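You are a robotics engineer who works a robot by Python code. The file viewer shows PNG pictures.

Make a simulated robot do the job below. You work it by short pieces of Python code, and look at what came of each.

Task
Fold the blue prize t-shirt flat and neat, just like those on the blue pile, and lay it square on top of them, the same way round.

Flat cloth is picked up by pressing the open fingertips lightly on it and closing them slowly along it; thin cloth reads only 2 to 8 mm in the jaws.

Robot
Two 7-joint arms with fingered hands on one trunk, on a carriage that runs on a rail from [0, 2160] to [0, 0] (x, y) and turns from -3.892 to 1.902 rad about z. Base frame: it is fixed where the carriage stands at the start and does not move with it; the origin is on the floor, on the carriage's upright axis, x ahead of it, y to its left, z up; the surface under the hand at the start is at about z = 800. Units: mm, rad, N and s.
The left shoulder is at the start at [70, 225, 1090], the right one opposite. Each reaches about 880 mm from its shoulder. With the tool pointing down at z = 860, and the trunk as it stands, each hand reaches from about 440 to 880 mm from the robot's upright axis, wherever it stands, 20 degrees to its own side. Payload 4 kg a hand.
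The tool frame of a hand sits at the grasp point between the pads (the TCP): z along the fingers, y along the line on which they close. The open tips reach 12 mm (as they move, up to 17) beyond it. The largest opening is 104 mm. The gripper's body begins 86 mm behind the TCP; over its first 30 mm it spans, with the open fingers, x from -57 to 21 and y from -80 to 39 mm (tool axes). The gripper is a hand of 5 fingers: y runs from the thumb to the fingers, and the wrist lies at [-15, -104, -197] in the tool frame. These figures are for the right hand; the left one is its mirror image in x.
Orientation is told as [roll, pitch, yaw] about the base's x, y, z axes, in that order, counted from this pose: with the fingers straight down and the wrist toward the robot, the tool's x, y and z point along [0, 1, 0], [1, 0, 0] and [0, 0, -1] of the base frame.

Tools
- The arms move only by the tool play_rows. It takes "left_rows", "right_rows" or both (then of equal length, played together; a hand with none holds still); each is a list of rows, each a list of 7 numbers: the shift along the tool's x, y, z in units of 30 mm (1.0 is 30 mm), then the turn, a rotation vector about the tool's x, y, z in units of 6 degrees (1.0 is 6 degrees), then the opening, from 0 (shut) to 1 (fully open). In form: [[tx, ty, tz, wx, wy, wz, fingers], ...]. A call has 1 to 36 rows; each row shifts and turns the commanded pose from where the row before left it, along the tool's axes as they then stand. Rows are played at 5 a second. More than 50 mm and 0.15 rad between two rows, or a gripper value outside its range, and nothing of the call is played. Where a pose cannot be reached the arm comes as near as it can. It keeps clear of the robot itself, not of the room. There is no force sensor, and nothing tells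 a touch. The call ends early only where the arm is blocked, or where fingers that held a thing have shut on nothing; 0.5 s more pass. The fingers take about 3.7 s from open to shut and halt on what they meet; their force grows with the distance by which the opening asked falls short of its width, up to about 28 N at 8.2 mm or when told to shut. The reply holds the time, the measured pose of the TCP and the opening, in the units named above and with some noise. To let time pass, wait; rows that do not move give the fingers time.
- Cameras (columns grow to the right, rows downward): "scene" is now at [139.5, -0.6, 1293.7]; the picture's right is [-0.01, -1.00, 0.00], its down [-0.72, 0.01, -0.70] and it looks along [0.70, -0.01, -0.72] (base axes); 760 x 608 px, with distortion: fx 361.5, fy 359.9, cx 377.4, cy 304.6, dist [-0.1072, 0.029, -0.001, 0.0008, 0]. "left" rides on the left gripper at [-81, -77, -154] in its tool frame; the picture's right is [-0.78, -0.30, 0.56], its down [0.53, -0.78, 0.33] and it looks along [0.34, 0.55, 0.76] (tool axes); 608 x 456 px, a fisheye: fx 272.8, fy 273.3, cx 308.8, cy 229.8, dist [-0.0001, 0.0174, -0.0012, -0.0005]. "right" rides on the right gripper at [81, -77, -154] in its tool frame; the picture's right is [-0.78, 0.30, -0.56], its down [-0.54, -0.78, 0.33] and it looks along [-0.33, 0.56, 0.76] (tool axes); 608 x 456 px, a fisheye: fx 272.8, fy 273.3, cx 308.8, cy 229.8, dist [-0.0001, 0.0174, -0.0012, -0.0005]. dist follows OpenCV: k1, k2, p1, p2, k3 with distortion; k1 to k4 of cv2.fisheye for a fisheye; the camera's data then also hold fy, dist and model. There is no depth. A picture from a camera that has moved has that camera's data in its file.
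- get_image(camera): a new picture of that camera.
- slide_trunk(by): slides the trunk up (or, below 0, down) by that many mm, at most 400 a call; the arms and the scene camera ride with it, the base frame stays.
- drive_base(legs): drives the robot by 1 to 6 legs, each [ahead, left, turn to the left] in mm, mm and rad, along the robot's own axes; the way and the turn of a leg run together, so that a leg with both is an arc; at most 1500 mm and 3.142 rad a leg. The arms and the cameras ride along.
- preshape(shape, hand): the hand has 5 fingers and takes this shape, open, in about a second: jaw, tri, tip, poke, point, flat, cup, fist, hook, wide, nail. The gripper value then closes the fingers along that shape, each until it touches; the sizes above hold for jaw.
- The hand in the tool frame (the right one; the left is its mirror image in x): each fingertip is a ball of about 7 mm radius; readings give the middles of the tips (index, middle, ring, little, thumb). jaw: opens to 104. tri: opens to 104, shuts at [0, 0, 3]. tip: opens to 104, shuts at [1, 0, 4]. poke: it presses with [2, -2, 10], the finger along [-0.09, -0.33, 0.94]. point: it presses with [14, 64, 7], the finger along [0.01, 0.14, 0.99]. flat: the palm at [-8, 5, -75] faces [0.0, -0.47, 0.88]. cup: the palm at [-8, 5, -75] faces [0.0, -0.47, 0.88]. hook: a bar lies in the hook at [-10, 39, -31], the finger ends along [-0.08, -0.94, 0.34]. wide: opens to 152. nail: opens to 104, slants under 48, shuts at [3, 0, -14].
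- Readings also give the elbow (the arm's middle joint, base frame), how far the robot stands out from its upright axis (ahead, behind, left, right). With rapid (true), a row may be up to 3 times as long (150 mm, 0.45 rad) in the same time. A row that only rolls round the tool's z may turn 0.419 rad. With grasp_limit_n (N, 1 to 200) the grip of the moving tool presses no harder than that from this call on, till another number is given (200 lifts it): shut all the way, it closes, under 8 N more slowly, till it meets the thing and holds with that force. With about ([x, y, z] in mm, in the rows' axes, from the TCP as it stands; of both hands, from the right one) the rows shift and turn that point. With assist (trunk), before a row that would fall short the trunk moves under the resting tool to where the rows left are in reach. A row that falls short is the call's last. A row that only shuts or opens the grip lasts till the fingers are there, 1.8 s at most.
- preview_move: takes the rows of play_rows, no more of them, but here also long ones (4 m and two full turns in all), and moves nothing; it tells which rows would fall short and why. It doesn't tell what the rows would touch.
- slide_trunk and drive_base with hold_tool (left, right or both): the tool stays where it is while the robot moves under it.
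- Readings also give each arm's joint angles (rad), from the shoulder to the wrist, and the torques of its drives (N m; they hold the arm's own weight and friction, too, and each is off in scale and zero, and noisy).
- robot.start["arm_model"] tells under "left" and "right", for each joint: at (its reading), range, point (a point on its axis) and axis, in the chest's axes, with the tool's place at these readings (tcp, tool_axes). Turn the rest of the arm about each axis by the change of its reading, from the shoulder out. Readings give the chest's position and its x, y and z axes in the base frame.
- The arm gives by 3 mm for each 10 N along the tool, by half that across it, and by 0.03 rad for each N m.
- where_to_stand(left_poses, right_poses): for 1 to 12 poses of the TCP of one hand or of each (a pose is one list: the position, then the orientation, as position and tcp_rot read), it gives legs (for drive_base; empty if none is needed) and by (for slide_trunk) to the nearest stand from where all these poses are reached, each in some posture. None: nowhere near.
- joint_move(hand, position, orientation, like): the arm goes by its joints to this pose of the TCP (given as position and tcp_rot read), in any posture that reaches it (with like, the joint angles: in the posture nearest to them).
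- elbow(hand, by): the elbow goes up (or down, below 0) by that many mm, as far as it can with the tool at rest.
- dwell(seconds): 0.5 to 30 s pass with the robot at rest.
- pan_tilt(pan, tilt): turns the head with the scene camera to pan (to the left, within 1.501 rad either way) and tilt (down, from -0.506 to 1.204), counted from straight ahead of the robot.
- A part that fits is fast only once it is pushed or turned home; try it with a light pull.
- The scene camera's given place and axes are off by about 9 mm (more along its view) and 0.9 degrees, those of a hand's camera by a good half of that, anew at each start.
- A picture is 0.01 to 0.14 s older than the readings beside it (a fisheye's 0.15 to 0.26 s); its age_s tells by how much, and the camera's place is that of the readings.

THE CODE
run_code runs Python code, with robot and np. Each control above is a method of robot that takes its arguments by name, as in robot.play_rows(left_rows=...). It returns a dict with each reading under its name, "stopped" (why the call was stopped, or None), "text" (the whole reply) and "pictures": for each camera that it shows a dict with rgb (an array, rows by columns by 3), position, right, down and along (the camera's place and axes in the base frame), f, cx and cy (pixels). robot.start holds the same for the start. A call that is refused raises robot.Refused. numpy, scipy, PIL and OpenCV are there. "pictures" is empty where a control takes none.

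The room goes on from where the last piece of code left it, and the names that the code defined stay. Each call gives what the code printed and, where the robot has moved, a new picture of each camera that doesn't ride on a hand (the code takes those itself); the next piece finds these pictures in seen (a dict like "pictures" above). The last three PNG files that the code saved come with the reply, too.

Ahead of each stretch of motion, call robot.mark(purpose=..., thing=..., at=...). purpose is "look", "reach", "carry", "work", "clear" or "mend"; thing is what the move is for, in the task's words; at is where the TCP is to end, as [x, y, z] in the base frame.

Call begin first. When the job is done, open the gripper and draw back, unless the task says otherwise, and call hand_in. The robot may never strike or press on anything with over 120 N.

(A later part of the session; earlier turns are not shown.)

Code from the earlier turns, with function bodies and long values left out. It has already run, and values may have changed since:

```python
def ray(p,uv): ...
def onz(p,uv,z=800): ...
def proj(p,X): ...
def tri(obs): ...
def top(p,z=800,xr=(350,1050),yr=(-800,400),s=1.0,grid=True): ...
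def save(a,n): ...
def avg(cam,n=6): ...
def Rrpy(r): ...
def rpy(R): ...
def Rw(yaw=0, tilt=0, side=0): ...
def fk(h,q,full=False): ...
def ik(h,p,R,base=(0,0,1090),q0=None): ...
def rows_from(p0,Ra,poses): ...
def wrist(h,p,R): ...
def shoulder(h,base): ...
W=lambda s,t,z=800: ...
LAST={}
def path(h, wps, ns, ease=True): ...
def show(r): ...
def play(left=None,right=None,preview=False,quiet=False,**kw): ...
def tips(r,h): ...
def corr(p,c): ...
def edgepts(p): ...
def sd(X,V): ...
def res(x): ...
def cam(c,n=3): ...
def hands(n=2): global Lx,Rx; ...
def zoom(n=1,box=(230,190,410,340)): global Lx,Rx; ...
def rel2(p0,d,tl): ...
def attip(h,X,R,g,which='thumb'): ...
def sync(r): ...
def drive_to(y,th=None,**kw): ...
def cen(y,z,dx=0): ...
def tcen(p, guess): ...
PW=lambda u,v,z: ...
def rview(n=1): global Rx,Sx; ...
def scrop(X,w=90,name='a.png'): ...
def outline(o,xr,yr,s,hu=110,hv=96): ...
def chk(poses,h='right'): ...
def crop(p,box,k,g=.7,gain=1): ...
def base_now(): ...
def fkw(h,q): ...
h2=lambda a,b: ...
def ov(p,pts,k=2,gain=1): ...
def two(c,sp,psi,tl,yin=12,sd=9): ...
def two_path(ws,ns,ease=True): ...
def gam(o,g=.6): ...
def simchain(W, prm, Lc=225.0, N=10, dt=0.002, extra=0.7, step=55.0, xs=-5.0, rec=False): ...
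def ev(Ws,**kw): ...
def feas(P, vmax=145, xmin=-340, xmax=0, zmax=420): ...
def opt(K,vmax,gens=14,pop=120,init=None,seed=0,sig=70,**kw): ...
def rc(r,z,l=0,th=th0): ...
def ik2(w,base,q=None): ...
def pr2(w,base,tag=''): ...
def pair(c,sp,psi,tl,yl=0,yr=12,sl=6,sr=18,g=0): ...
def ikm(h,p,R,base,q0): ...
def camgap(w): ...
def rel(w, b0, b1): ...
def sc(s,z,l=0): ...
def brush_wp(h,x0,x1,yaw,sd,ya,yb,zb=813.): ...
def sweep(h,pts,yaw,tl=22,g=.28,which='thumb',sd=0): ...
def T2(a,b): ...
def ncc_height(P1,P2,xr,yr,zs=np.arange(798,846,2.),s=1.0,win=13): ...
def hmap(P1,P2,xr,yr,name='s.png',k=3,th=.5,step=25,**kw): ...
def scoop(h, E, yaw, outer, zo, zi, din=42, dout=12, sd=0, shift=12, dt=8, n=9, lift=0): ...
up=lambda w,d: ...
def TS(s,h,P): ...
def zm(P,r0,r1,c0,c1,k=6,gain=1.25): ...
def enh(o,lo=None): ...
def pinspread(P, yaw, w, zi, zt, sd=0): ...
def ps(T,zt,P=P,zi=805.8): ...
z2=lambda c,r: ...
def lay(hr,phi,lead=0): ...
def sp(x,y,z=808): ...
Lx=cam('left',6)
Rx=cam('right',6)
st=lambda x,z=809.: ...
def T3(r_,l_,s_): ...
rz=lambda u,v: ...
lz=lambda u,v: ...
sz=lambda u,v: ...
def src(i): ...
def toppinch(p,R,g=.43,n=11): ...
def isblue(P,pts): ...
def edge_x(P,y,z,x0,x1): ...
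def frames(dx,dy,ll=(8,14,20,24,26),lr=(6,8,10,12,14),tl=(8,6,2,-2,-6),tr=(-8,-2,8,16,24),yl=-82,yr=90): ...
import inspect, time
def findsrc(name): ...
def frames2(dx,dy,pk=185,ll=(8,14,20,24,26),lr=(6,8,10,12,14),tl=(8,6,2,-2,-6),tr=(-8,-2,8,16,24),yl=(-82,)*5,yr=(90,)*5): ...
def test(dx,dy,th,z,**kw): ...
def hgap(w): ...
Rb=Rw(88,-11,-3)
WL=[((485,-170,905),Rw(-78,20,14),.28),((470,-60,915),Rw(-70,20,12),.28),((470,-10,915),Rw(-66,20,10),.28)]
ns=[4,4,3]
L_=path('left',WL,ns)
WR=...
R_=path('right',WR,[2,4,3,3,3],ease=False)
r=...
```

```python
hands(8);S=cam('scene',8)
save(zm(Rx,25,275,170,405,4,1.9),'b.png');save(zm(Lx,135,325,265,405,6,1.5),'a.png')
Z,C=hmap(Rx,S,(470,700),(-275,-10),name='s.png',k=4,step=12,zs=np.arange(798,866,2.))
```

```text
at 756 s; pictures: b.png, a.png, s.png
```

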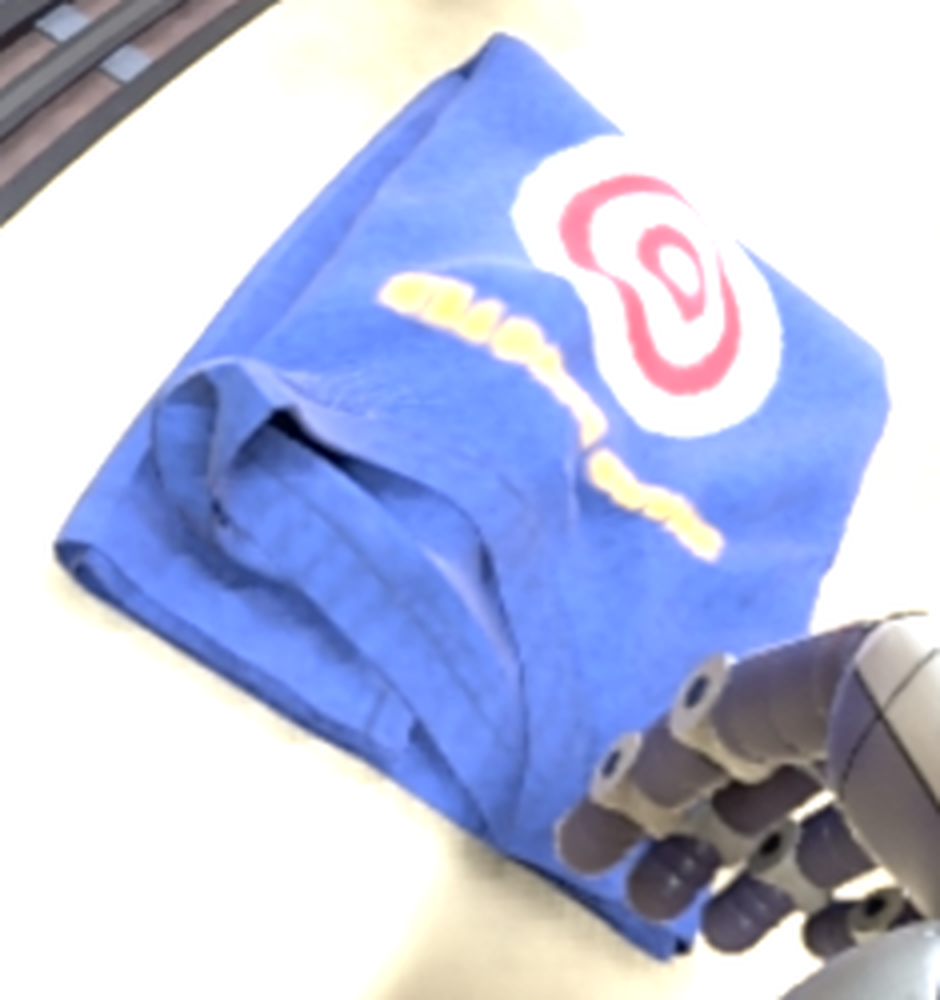

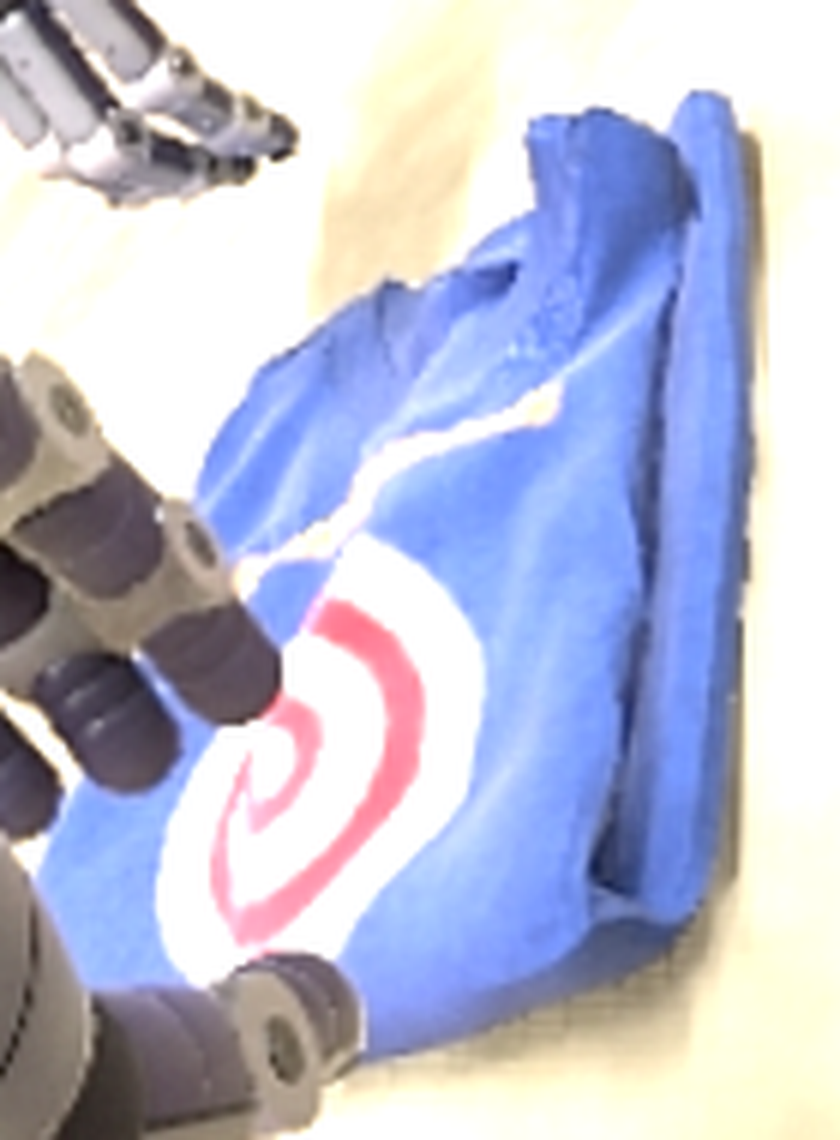

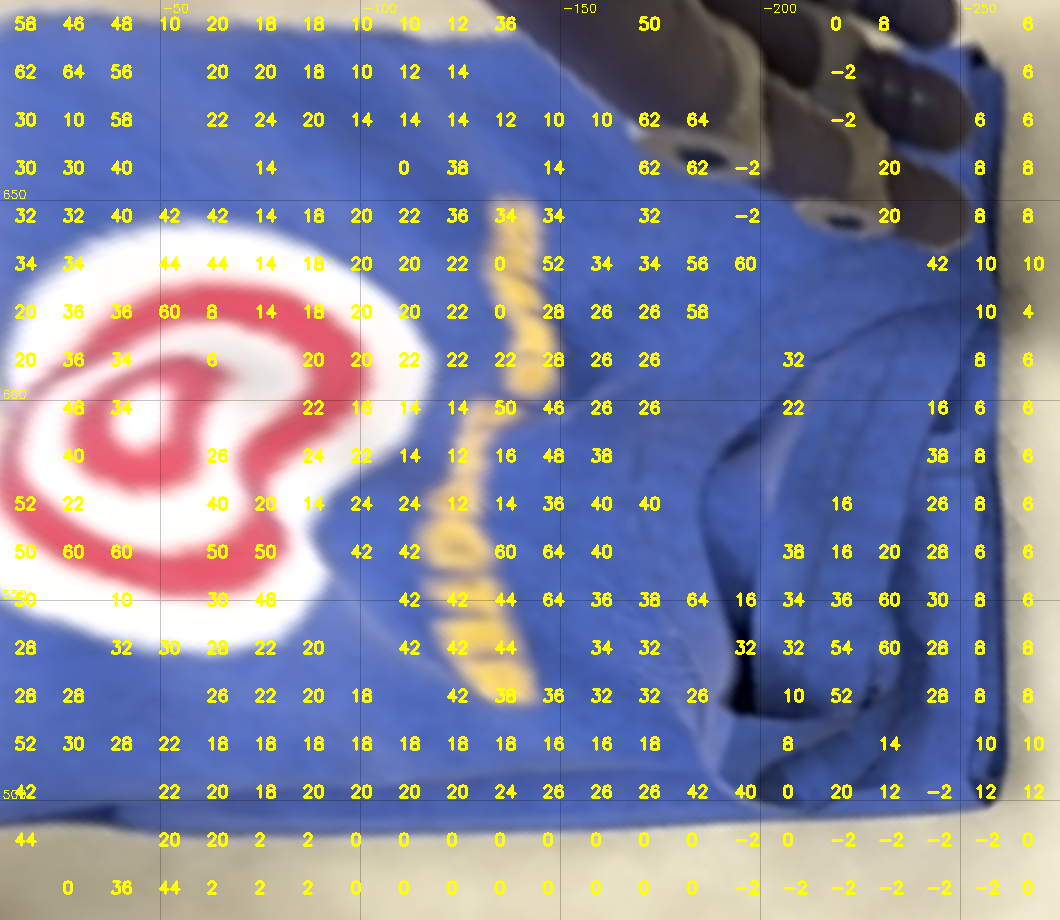

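```python
save(zm(S,272,378,362,512,9,1.35),'s.png')
rx=lambda a,b:(170+a/4,25+b/4);lx=lambda a,b:(265+a/6,135+b/6)
for n,a_,b_ in [('target c',(676,268),(268,765)),('R end',(385,292),(556,402)),('near neck',(272,412),(535,120)),('far neck',(505,855),(388,282)),('BR top',(500,38),(588,935)),('hem near',(58,545),(700,95))]:
    print(n,T3(rx(*a_),lx(*b_),None))
Z,C=hmap(Rx,Lx,(470,700),(-275,-10),name='a.png',k=4,step=12,zs=np.arange(798,866,2.))
```

```text
target c (array([586.6, -80.7, 834.4]), array([2.9, 2.9]))
R end (array([ 523.9, -156.7,  827.2]), array([2.4, 2.4]))
near neck (array([ 520.7, -223.4,  850. ]), array([2.7, 2.7]))
far neck (array([ 626.2, -260.2,  808. ]), array([3.6, 3.6]))
BR top (array([496.2, -33. , 826.7]), array([3.8, 3.8]))
hem near (array([ 500.3, -256.8,  812.8]), array([0.4, 0.4]))
at 756 s; pictures: s.png, a.png
```

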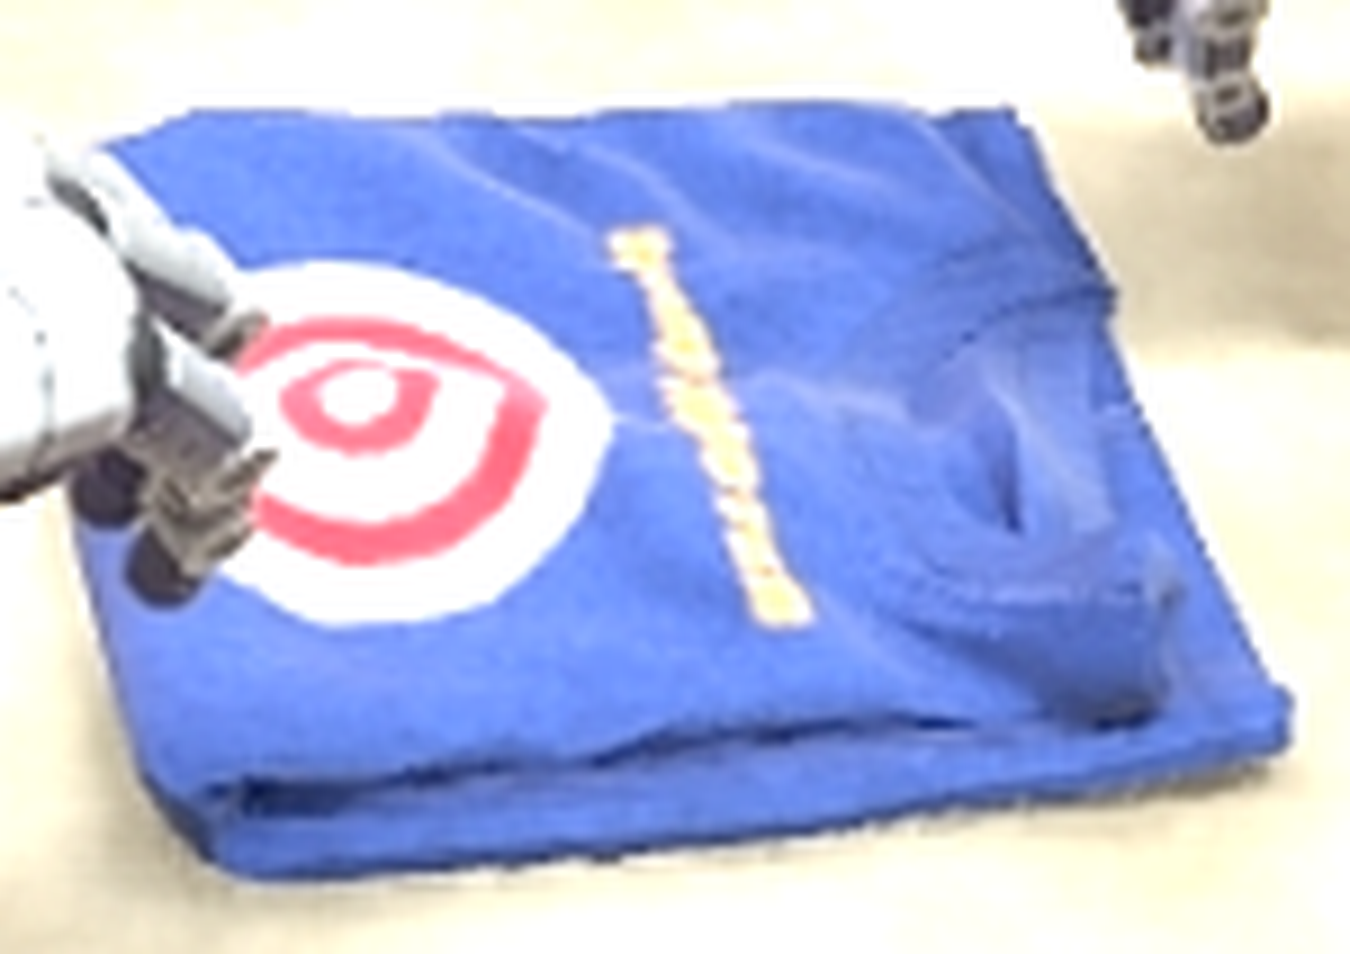

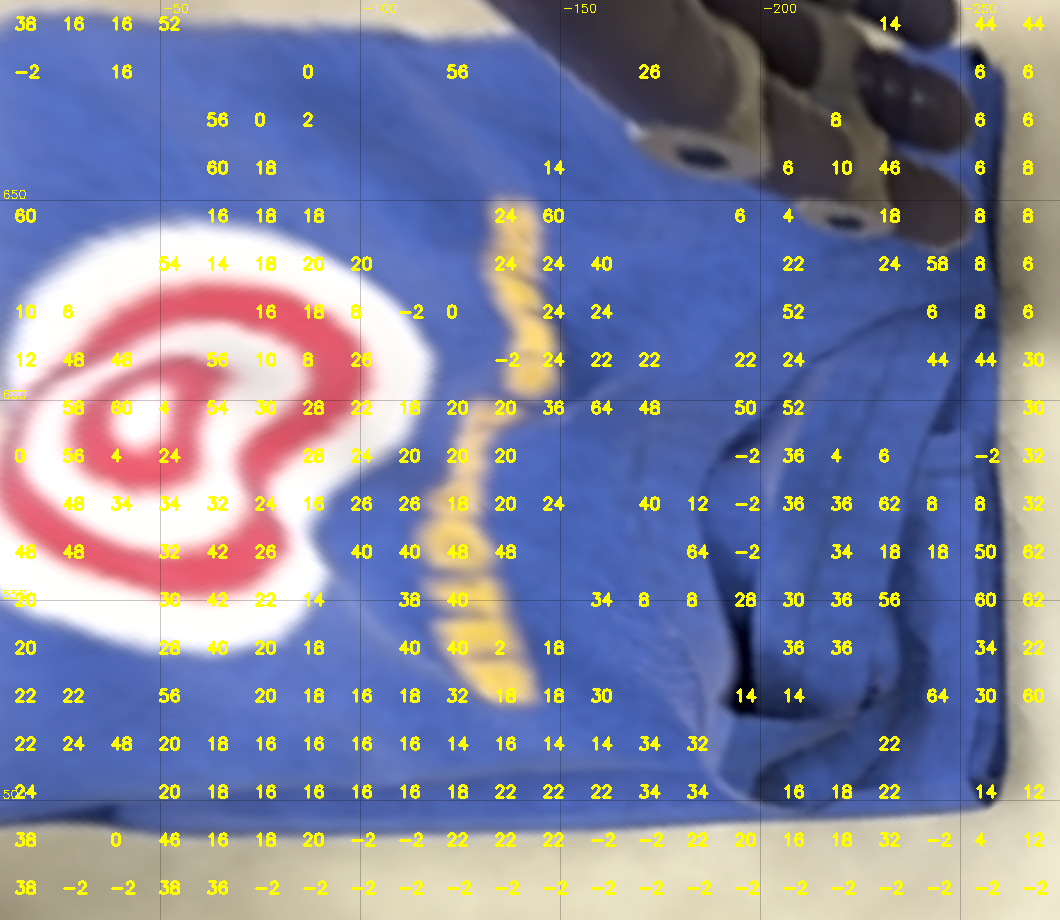

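```python
Rl=Rw(-80,21,10)
WL=[attip('left',(515,-120,885),Rw(-74,21,10),.28),attip('left',(531,-170,850),Rl,.28),attip('left',(528,-188,838),Rl,.28),attip('left',(518,-220,830),Rl,.28),attip('left',(509,-250,825),Rl,.28),attip('left',(506,-266,825),Rl,.28),attip('left',(506,-262,870),Rl,.28)]
ns=[5,3,2,3,3,2,3]
L_=path('left',WL,ns)
WR=[((690,-370,915),Rw(55,5,-3),.6),((720,-420,925),Rw(15,20,0),.6),((720,-420,925),Rw(15,20,0),.6)]
R_=path('right',WR,[6,7,8],ease=False)
print([round(hgap(w)) for w in zip(L_,R_)])
r=play(L_,R_,preview=True)
if 'every row' in r['text']:
    robot.mark(purpose='work',thing='blue prize t-shirt (stroke the near collar corner flat)',at=[float(v) for v in WL[-2][0]])
    r=play(L_,R_)
    time.sleep(.6);hands(5);S=cam('scene',5)
    xr=(450,730);yr=(-310,10)
    save(np.hstack([np.clip(top(P,z=822,xr=xr,yr=yr,s=2.8)*g_,0,255).astype(np.uint8) for P,g_ in [(Lx,1.3),(S,1.25)]]),'s.png')
```

```text
[311, 297, 279, 263, 249, 238, 228, 221, 216, 210, 200, 187, 171, 164, 158, 151, 145, 142, 133, 123, 117]
left_rows 21 max mm 31.8 max rad 0.038
right_rows 21 max mm 20.5 max rad 0.106
every row is in reach
left [ 509.3 -281.7  880.9] err [ 0.4 -0.4  0.2] rot [ 0.004 -0.001  0.001] open 30.2 q [1.337, -0.113, -1.571, 1.335, 1.061, -0.543, 0.134]
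right [ 721.  -420.4  923.9] err [ 1.  -0.4 -1.1] rot [-0.001  0.003  0.003] open 62.1 q [1.271, 1.157, -1.267, 1.29, 1.599, -0.579, -0.18]
t 760.3 stopped None chest [-0.0, 4.1, 1119.0] [-0.9, 5.4, 0.052]
at 760 s; pictures: scene, a.png, b.png, s.png
```

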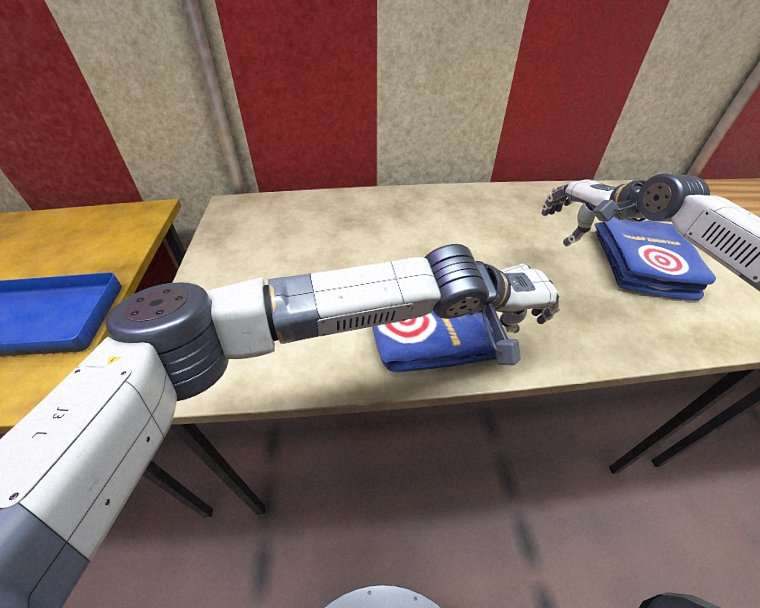

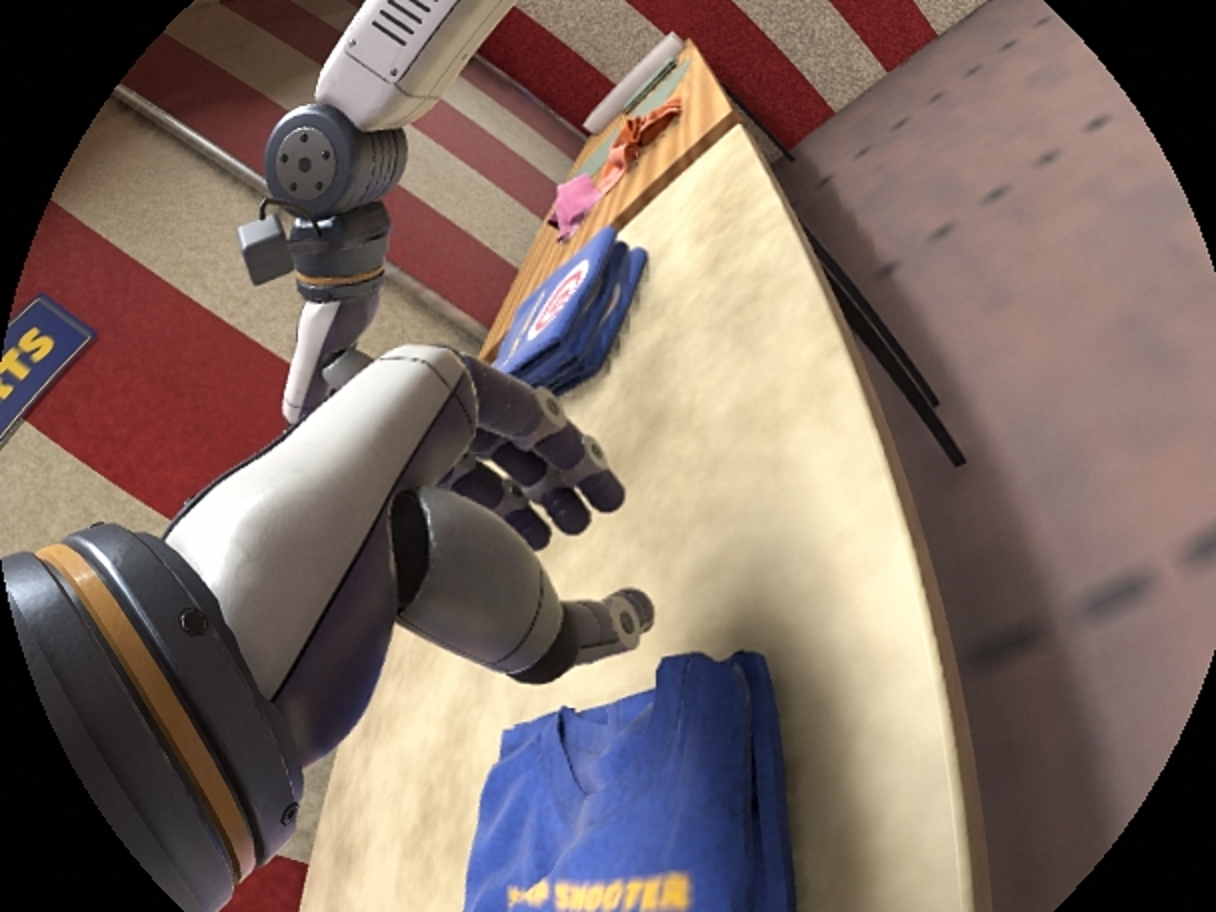

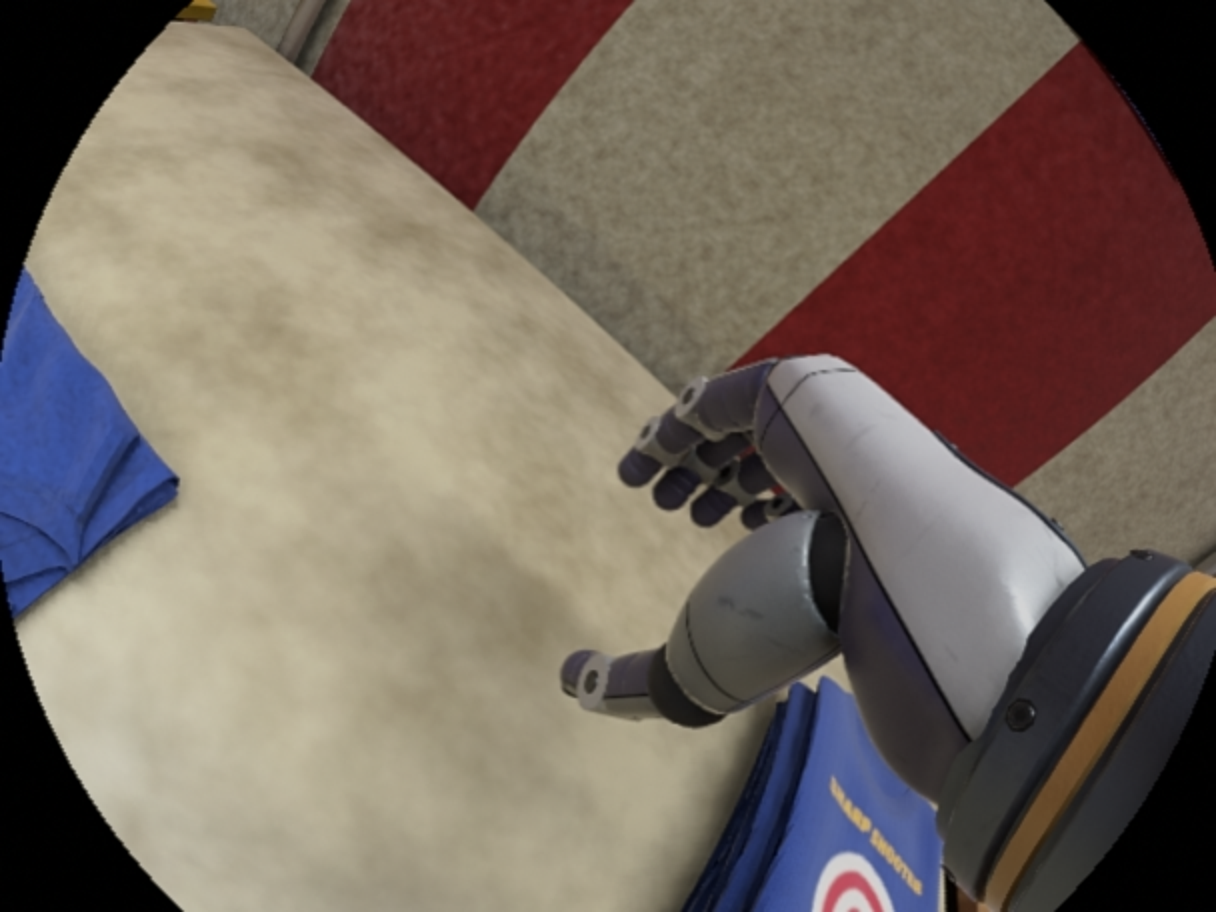

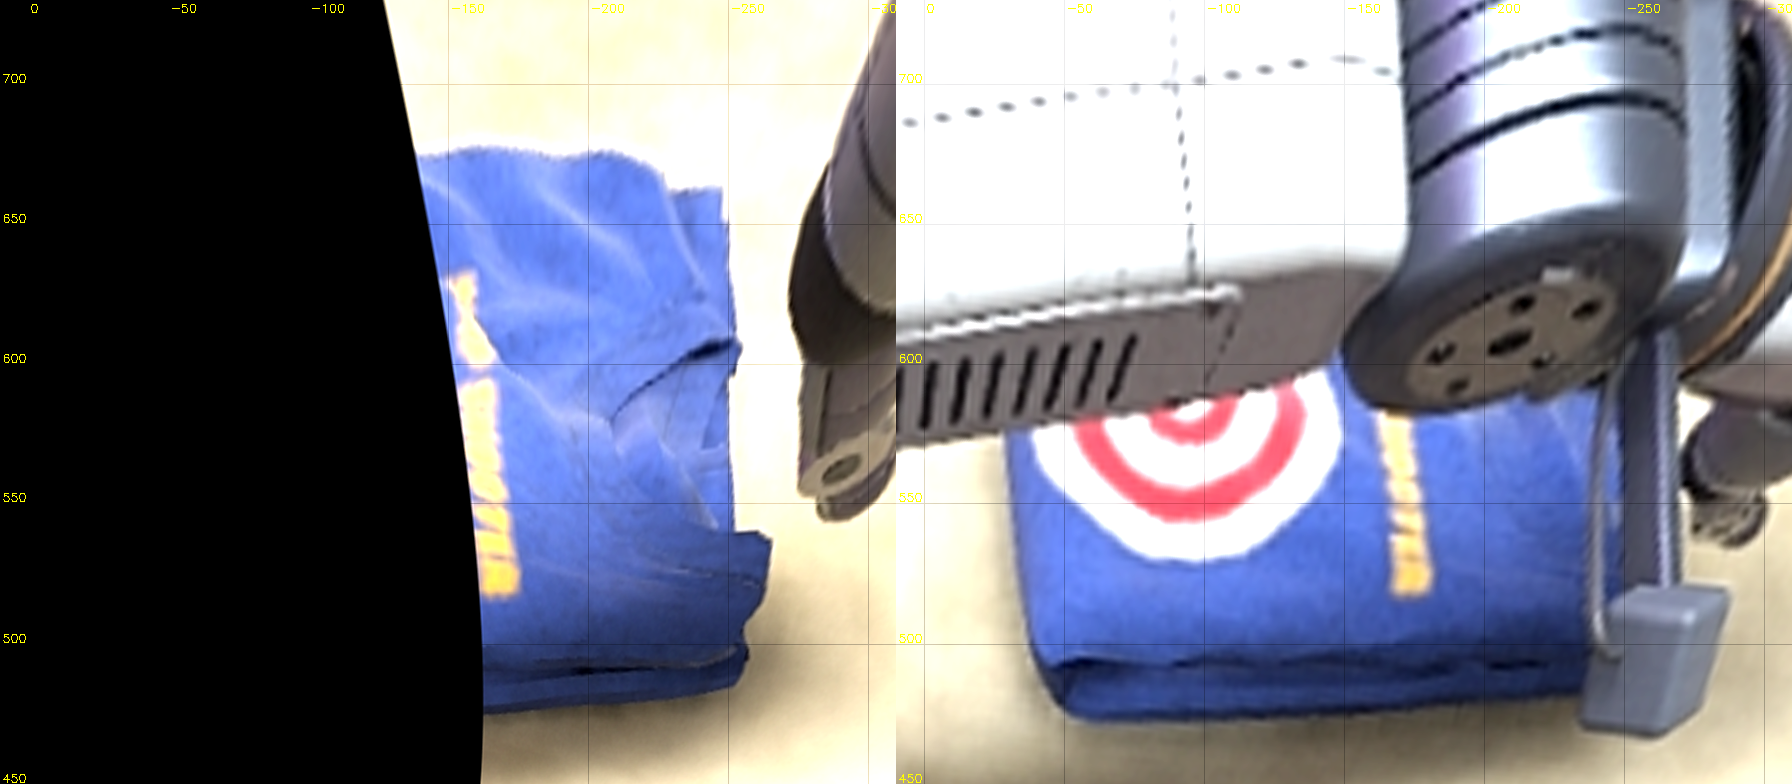

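```python
L_=path('left',[((540,-220,895),Rw(-84,12,7),.6),((582,-146,880),Rw(-88,1,2),1.)],[7,8])
r=play(L_,None,preview=True)
if 'every row' in r['text']:
    robot.mark(purpose='reach',thing='folded blue prize t-shirt (to turn it like the pile)',at=[582,-146,826])
    r=play(L_,None)
    r=robot.preshape(shape='flat',hand='right');LAST['r']=r
    print(r['right_fingertips'],r['right_opening'],r['right_shape'])
    print(r['text'][:600])
    time.sleep(.6);hands(5);S=cam('scene',5)
    xr=(450,730);yr=(-310,10)
    save(np.hstack([np.clip(top(P,z=822,xr=xr,yr=yr,s=2.8)*g_,0,255).astype(np.uint8) for P,g_ in [(Lx,1.3),(S,1.25)]]),'s.png')
```

```text
left_rows 15 max mm 12.5 max rad 0.031
every row is in reach
left [ 582.2 -146.   880.2] err [0.2 0.  0.2] rot [-0.004  0.002  0.002] open 96.3 q [1.44, -0.03, -1.484, 1.025, 1.768, -1.004, -0.654]
right [ 721.  -420.4  924.1] err [ 1.  -0.4 -0.9] rot [-0.001  0.003  0.003] open 62.1 q [1.271, 1.157, -1.267, 1.29, 1.599, -0.581, -0.178]
t 764.0 stopped None chest [-0.0, 4.2, 1118.4] [-0.9, 5.4, 0.052]
[[10.6, 92.1, -20.2], [-10.2, 98.8, -11.8], [-32.5, 91.8, -17.8], [-54.2, 73.4, -32.7], [46.6, 53.2, -46.7]] 96.0 flat
t: 764.9
left_position: [582.1, -146.0, 880.0]
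left_tcp_rot: [0.033, -0.021, -1.534]
left_opening: 96.3
left_shape: jaw
left_fingertips: [[-5.7, 57.9, 3.1], [11.3, 58.4, 4.8], [28.5, 60.4, 0.2], [41.8, 53.4, -17.1], [-0.2, -58.7, 1.7]]
left_joint angles: [1.44, -0.03, -1.484, 1.025, 1.768, -1.004, -0.654]
left_joint torques: [20.15, -2.77, 7.01, 0.21, 0.24, 0.63, -0.01]
left_elbow: [395.0, 220.0, 1076.0]
right_position: [721.0, -420.4, 924.1]
right_tcp_rot: [0.0, -0.346, 0.265]
right_opening: 96.0
right_shape: flat
right_fingertips: [[10.6, 92.1, -20.2], [-10.2, 98.8, -11.8], [-32.5, 91.8, -17
at 768 s; pictures: scene, a.png, b.png, s.png
```

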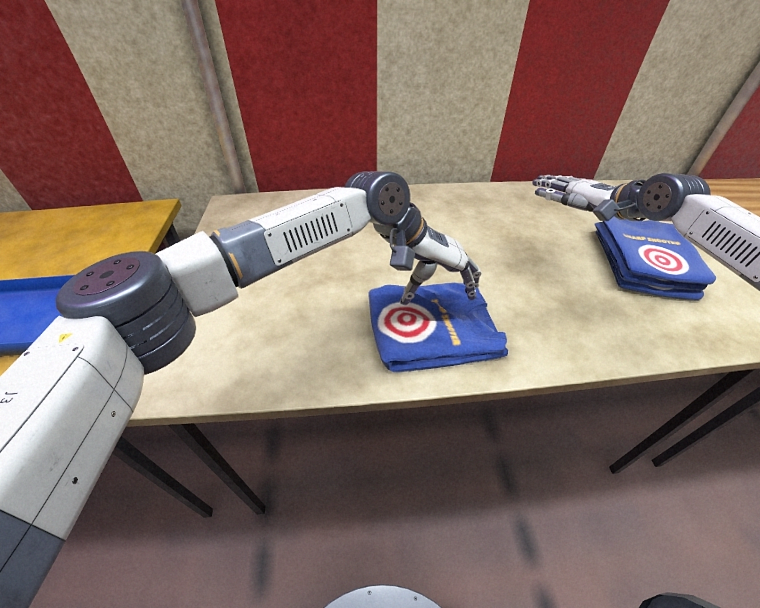

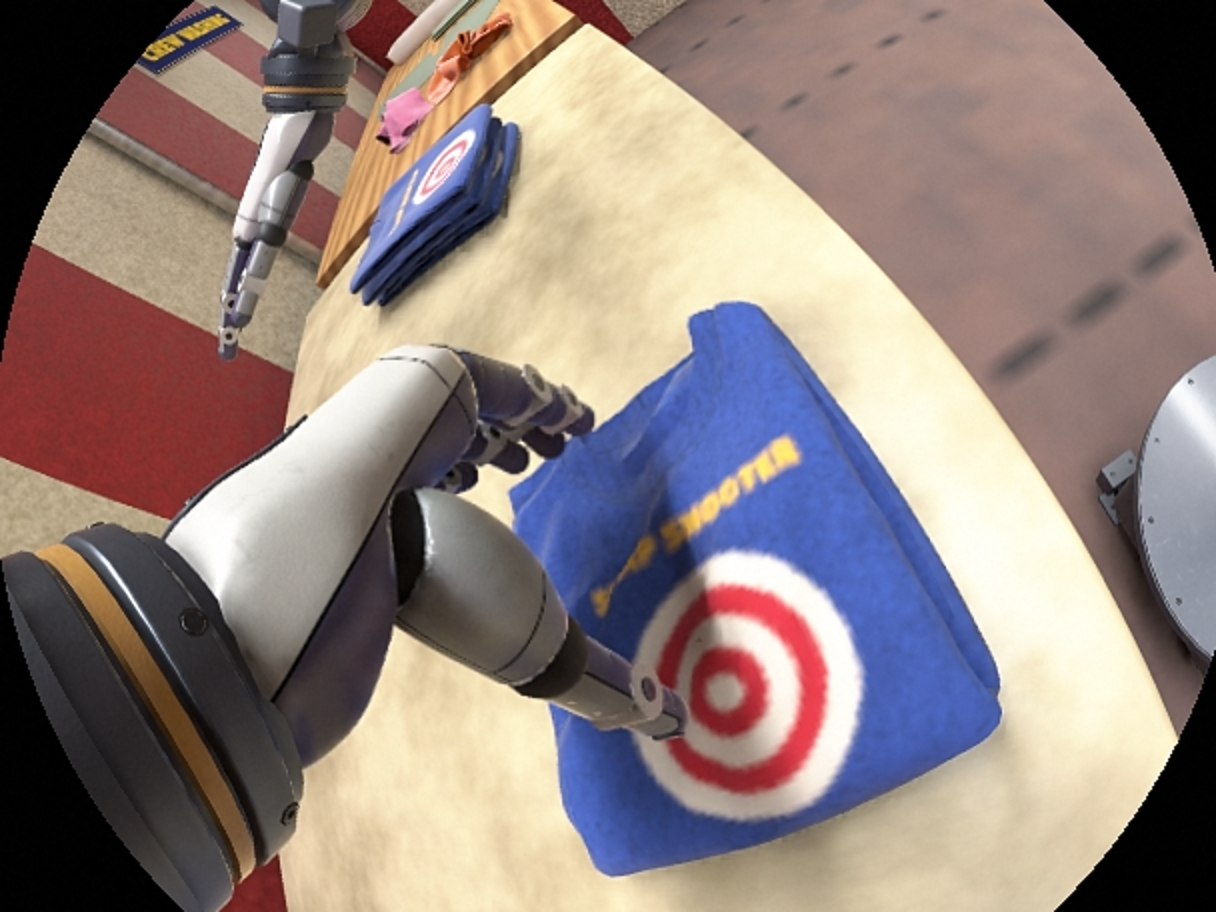

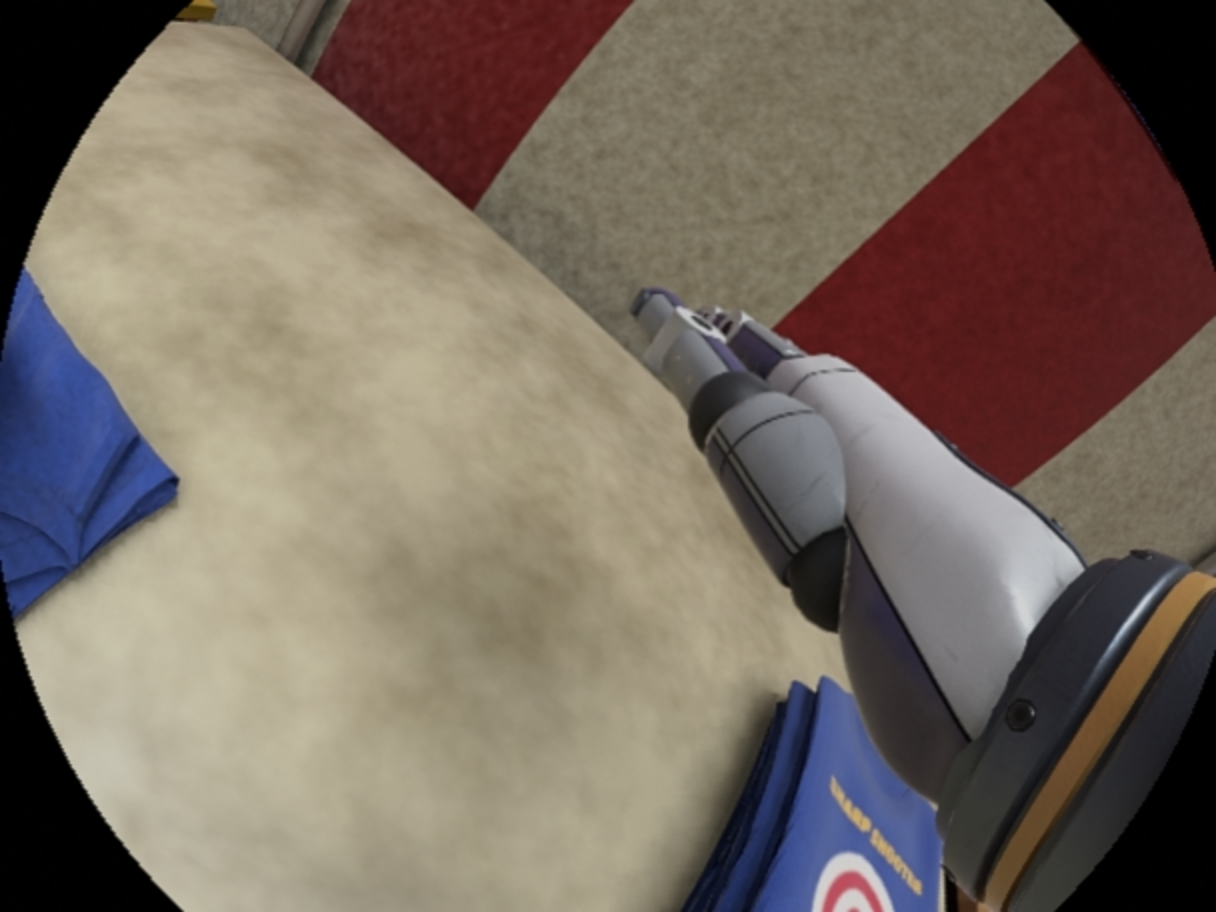

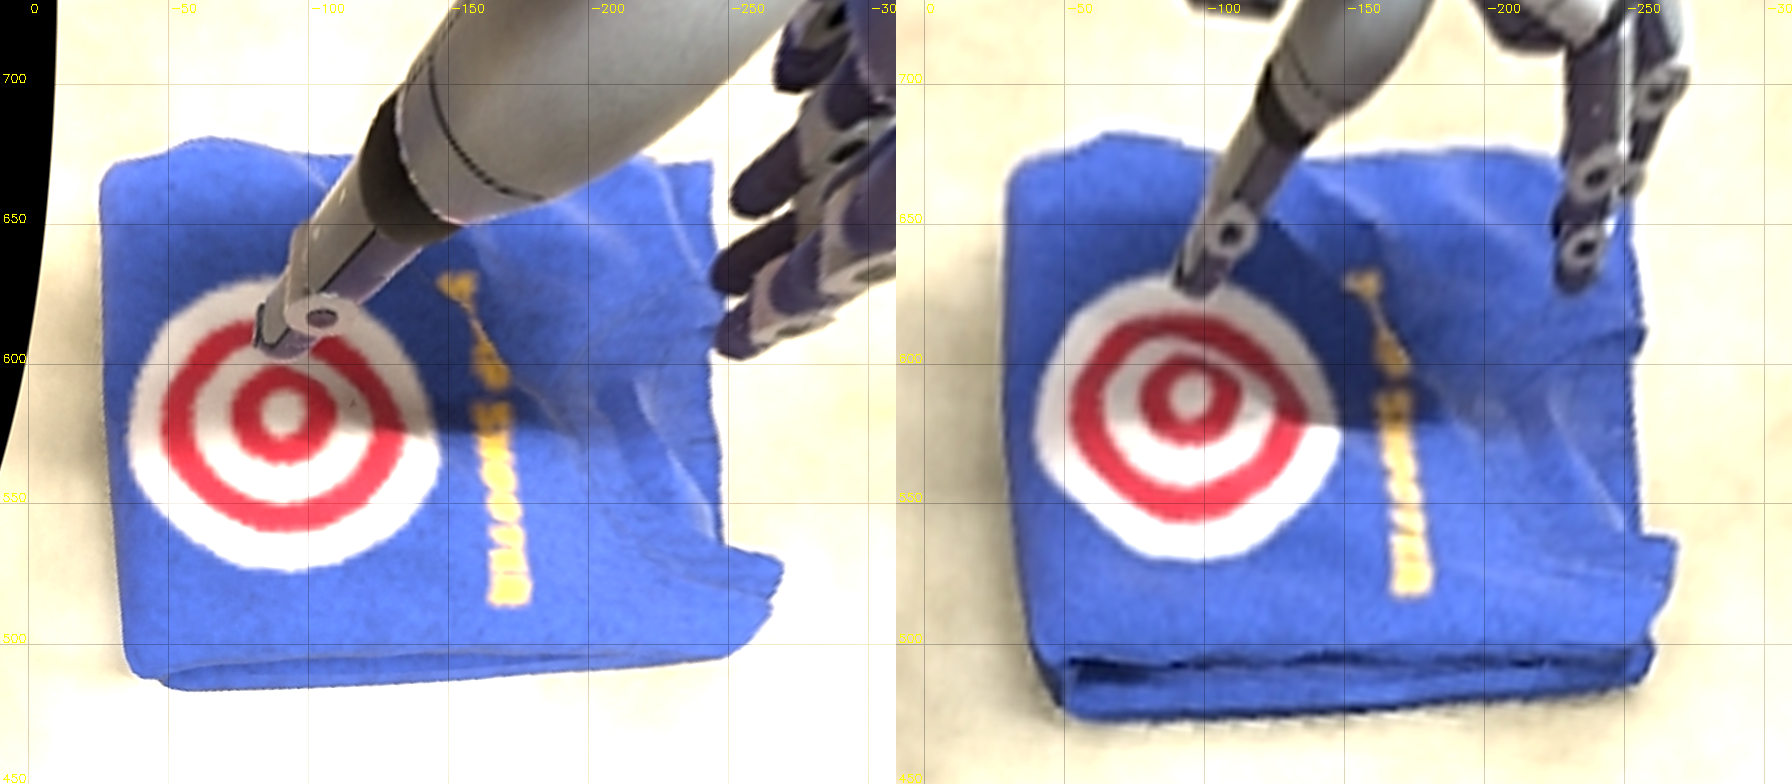

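```python
TIPF=np.array([-10.2,98.8,-11.8])
def flatp(X,yaw,tl=22,sd=0): 
    R=Rw(yaw,tl,sd);return (np.array(X,float)-R@TIPF,R,1.)
qL0=np.array(LAST['r']['left_joint angles']);qR0=np.array(LAST['r']['right_joint angles'])
b=(5,.052,1118)
for C in [(590,-150),(650,-170),(670,-190),(690,-170)]:
    q=qL0;s=''
    for t in (0,.5,1):
        p=np.array([582+(C[0]-582)*t,-145+(C[1]+145)*t,820]);R=Rw(-88+74*t,0,0);q,e,m,j=ikm('left',p,R,b,q);s+=f' ({e:.0f},{m:.2f},j{j},{np.linalg.norm(wrist("left",p,R)-shoulder("left",b)):.0f})'
    print(C,s)
for th,z in [(.052,1118),(.3,1118),(.5,1118),(.5,1040),(.6,1040)]:
    b=(5,th,z);q=qR0;s=''
    for X in [(973,-535),(810,-350),(650,-170),(590,-150)]:
        p,R,_=flatp((*X,816),-26);q,e,m,j=ikm('right',p,R,b,q);s+=f' ({e:.0f},{m:.2f},j{j},{np.linalg.norm(wrist("right",p,R)-shoulder("right",b)):.0f})'
    print(th,z,s,q.round(2))
```

```text
(590, -150)  (0,0.33,j2,610) (0,0.40,j2,565) (0,0.29,j2,563)
(650, -170)  (0,0.33,j2,610) (0,0.32,j2,595) (0,0.12,j2,622)
(670, -190)  (0,0.33,j2,610) (0,0.26,j2,609) (5,0.01,j2,650)
(690, -170)  (0,0.33,j2,610) (0,0.27,j2,612) (4,0.01,j2,654)
0.052 1118  (55,0.09,j4,721) (0,0.92,j6,537) (0,0.40,j6,423) (0,0.45,j6,386) [ 0.14  0.14 -0.65  2.02 -0.73 -1.56  1.01]
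0.3 1118  (20,0.09,j4,683) (0,0.89,j6,492) (0,0.24,j6,373) (0,0.32,j4,338) [-0.07  0.2  -0.39  2.19 -0.77 -1.56  1.  ]
0.5 1118  (1,0.14,j4,663) (0,0.80,j4,464) (0,0.22,j6,336) (0,0.03,j6,302) [ 1.37  0.95 -2.2   2.32  0.31 -1.98  2.54]
0.5 1040  (0,0.56,j4,643) (0,0.68,j4,435) (0,0.16,j6,295) (0,0.01,j6,256) [ 1.72  0.97 -2.32  2.47  0.54 -2.    2.54]
0.6 1040  (0,0.64,j4,637) (0,0.64,j4,424) (0,0.11,j4,277) (8,0.01,j4,236) [ 1.81  1.05 -2.46  2.5   0.56 -2.    2.61]
at 768 s; pictures: none, as the robot has not moved
```

```python
C0=np.array([581,-145,820.5]);C1=np.array([640,-165,820.5])
def tw(t): return (C0+(C1-C0)*t,Rw(-88+74*t,0,0),1.)
L1=path('left',[up(tw(0),(0,0,20)),tw(0)],[3,3],ease=False)
ts=[.03,.09,.17,.25,.33,.42,.51,.6,.69,.78,.86,.93,.98,1]
L2=[tw(t) for t in ts]
r=play(L1+L2,None,preview=True)
if 'every row' in r['text']:
    robot.mark(purpose='work',thing='folded blue prize t-shirt (turn it the same way round as the pile)',at=[float(v) for v in C1])
    r=play(L1+L2[:5],None)
    print(tips(r,'left').round(1))
    time.sleep(.5);Lx=cam('left',3);S=cam('scene',4)
    xr=(430,760);yr=(-320,20)
    save(np.hstack([np.clip(top(P,z=822,xr=xr,yr=yr,s=2.6)*g_,0,255).astype(np.uint8) for P,g_ in [(Lx,1.3),(S,1.25)]]),'s.png')
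```

```text
left_rows 20 max mm 15.6 max rad 0.116
every row is in reach
left [ 600.6 -152.2  821.2] err [ 0.1 -0.6  0.7] rot [-0.002  0.004  0.002] open 96.0 q [1.41, -0.052, -1.641, 1.037, 1.52, -0.792, -0.086]
right [ 720.8 -420.3  924.2] err [ 0.8 -0.3 -0.8] rot [-0.001  0.003  0.003] open 0.0 q [1.271, 1.157, -1.267, 1.29, 1.599, -0.581, -0.178]
t 773.0 stopped None chest [-0.3, 4.3, 1118.5] [-0.9, 5.4, 0.052]
[[ 621.3 -206.6  818.1]
 [ 636.8 -199.4  816.3]
 [ 653.1 -193.5  820.9]
 [ 661.9 -181.3  838.1]
 [ 573.6  -98.1  820. ]]
at 774 s; pictures: scene, s.png
```

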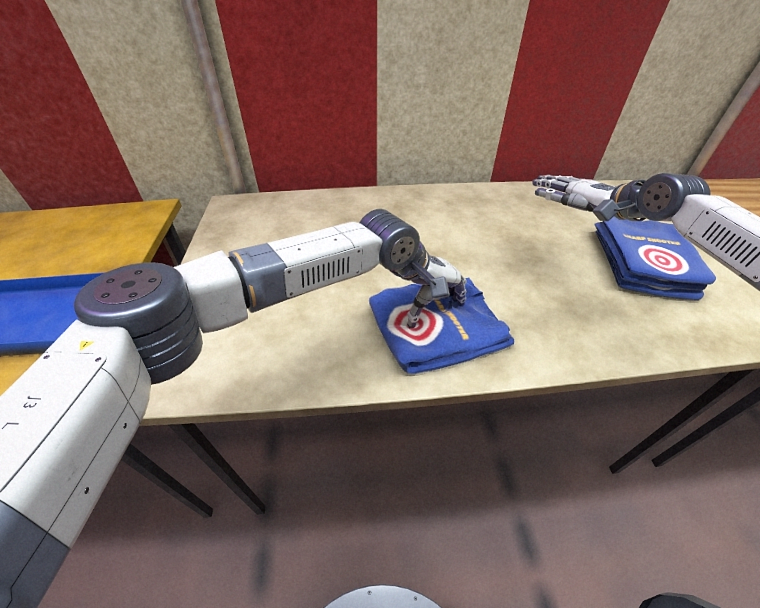

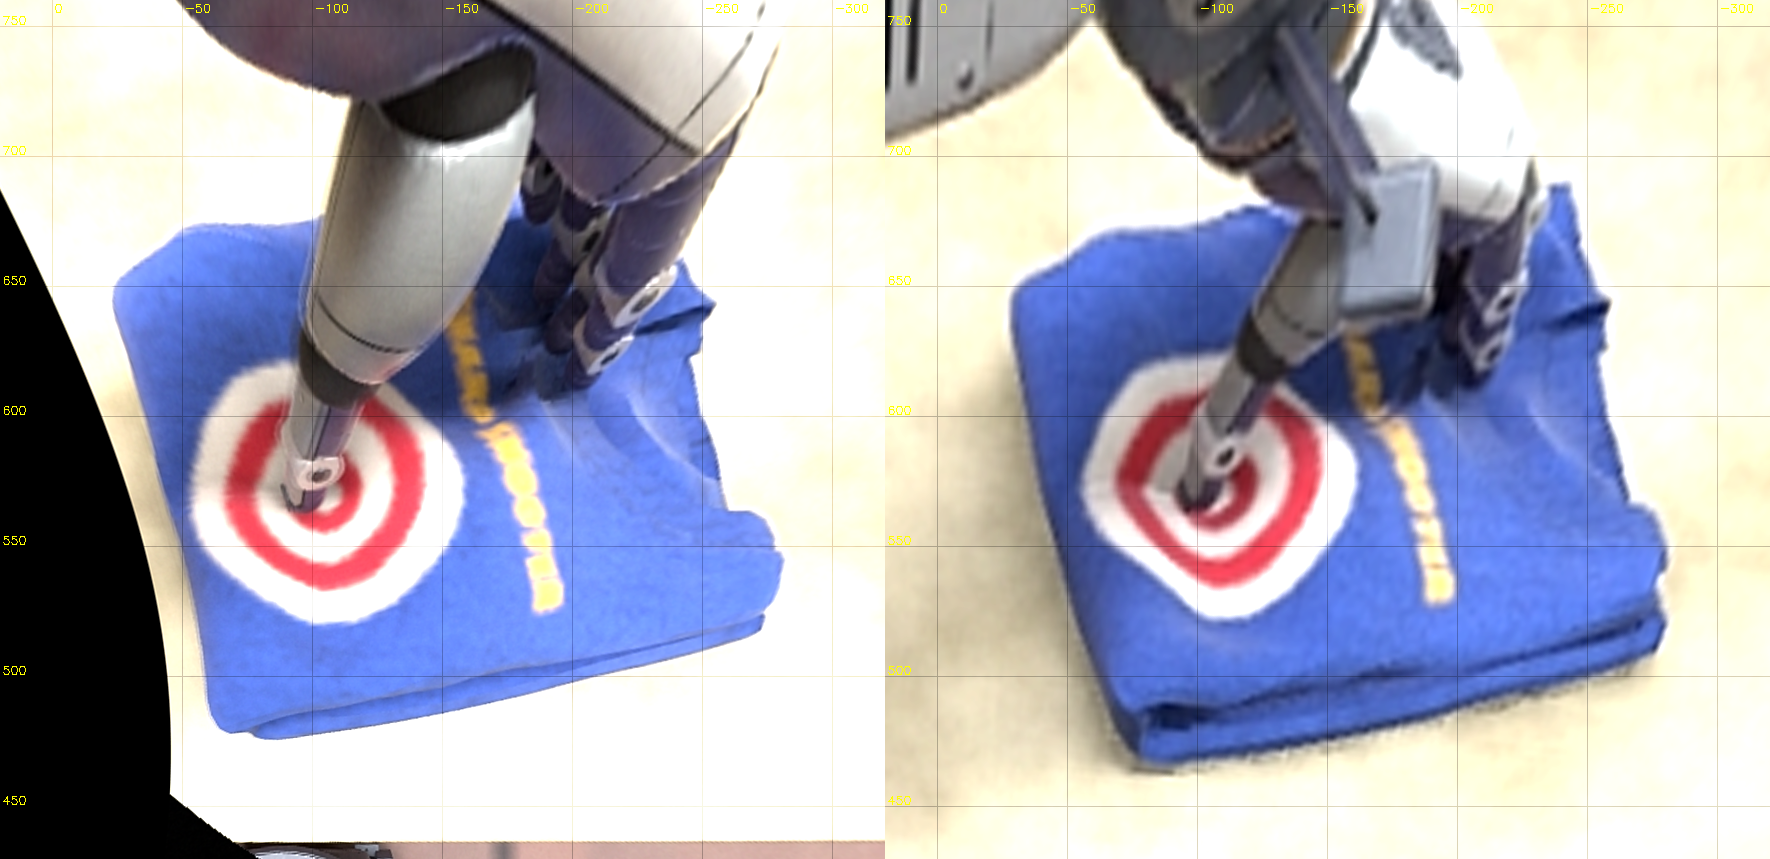

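```python
A0=np.array([600.5,-151.6,818.]);A1=np.array([632,-160,818.])
def tw(t): return (A0+(A1-A0)*t,Rw(-63.6+62*t,-1,0),1.)
L2=[tw(0)]+[tw(t) for t in (.04,.12,.21,.3,.39,.48,.57,.66,.75,.84,.92,.97,1)]
r=play(L2,None,preview=True)
r=play(L2[:7],None)
print(tips(r,'left').round(1))
time.sleep(.5);Lx=cam('left',3);S=cam('scene',4)
xr=(430,780);yr=(-330,20)
save(np.hstack([np.clip(top(P,z=822,xr=xr,yr=yr,s=2.6)*g_,0,255).astype(np.uint8) for P,g_ in [(Lx,1.3),(S,1.25)]]),'s.png')
```

```text
left_rows 14 max mm 2.9 max rad 0.097
every row is in reach
left [ 615.5 -156.1  819.3] err [-0.1 -0.5  1.3] rot [ 0.002 -0.003 -0.004] open 91.1 q [1.408, -0.112, -1.651, 1.073, 1.058, -0.927, 0.707]
right [ 720.6 -420.1  924.5] err [ 0.6 -0.1 -0.5] rot [-0.001  0.003  0.003] open 0.0 q [1.272, 1.157, -1.267, 1.29, 1.597, -0.583, -0.178]
t 778.5 stopped None chest [-0.5, 4.5, 1118.0] [-0.9, 5.4, 0.052]
[[ 660.2 -193.2  815.3]
 [ 669.6 -178.8  814.6]
 [ 681.5 -166.3  818.2]
 [ 685.8 -151.8  836.9]
 [ 568.2 -124.3  818.6]]
at 780 s; pictures: scene, s.png
```

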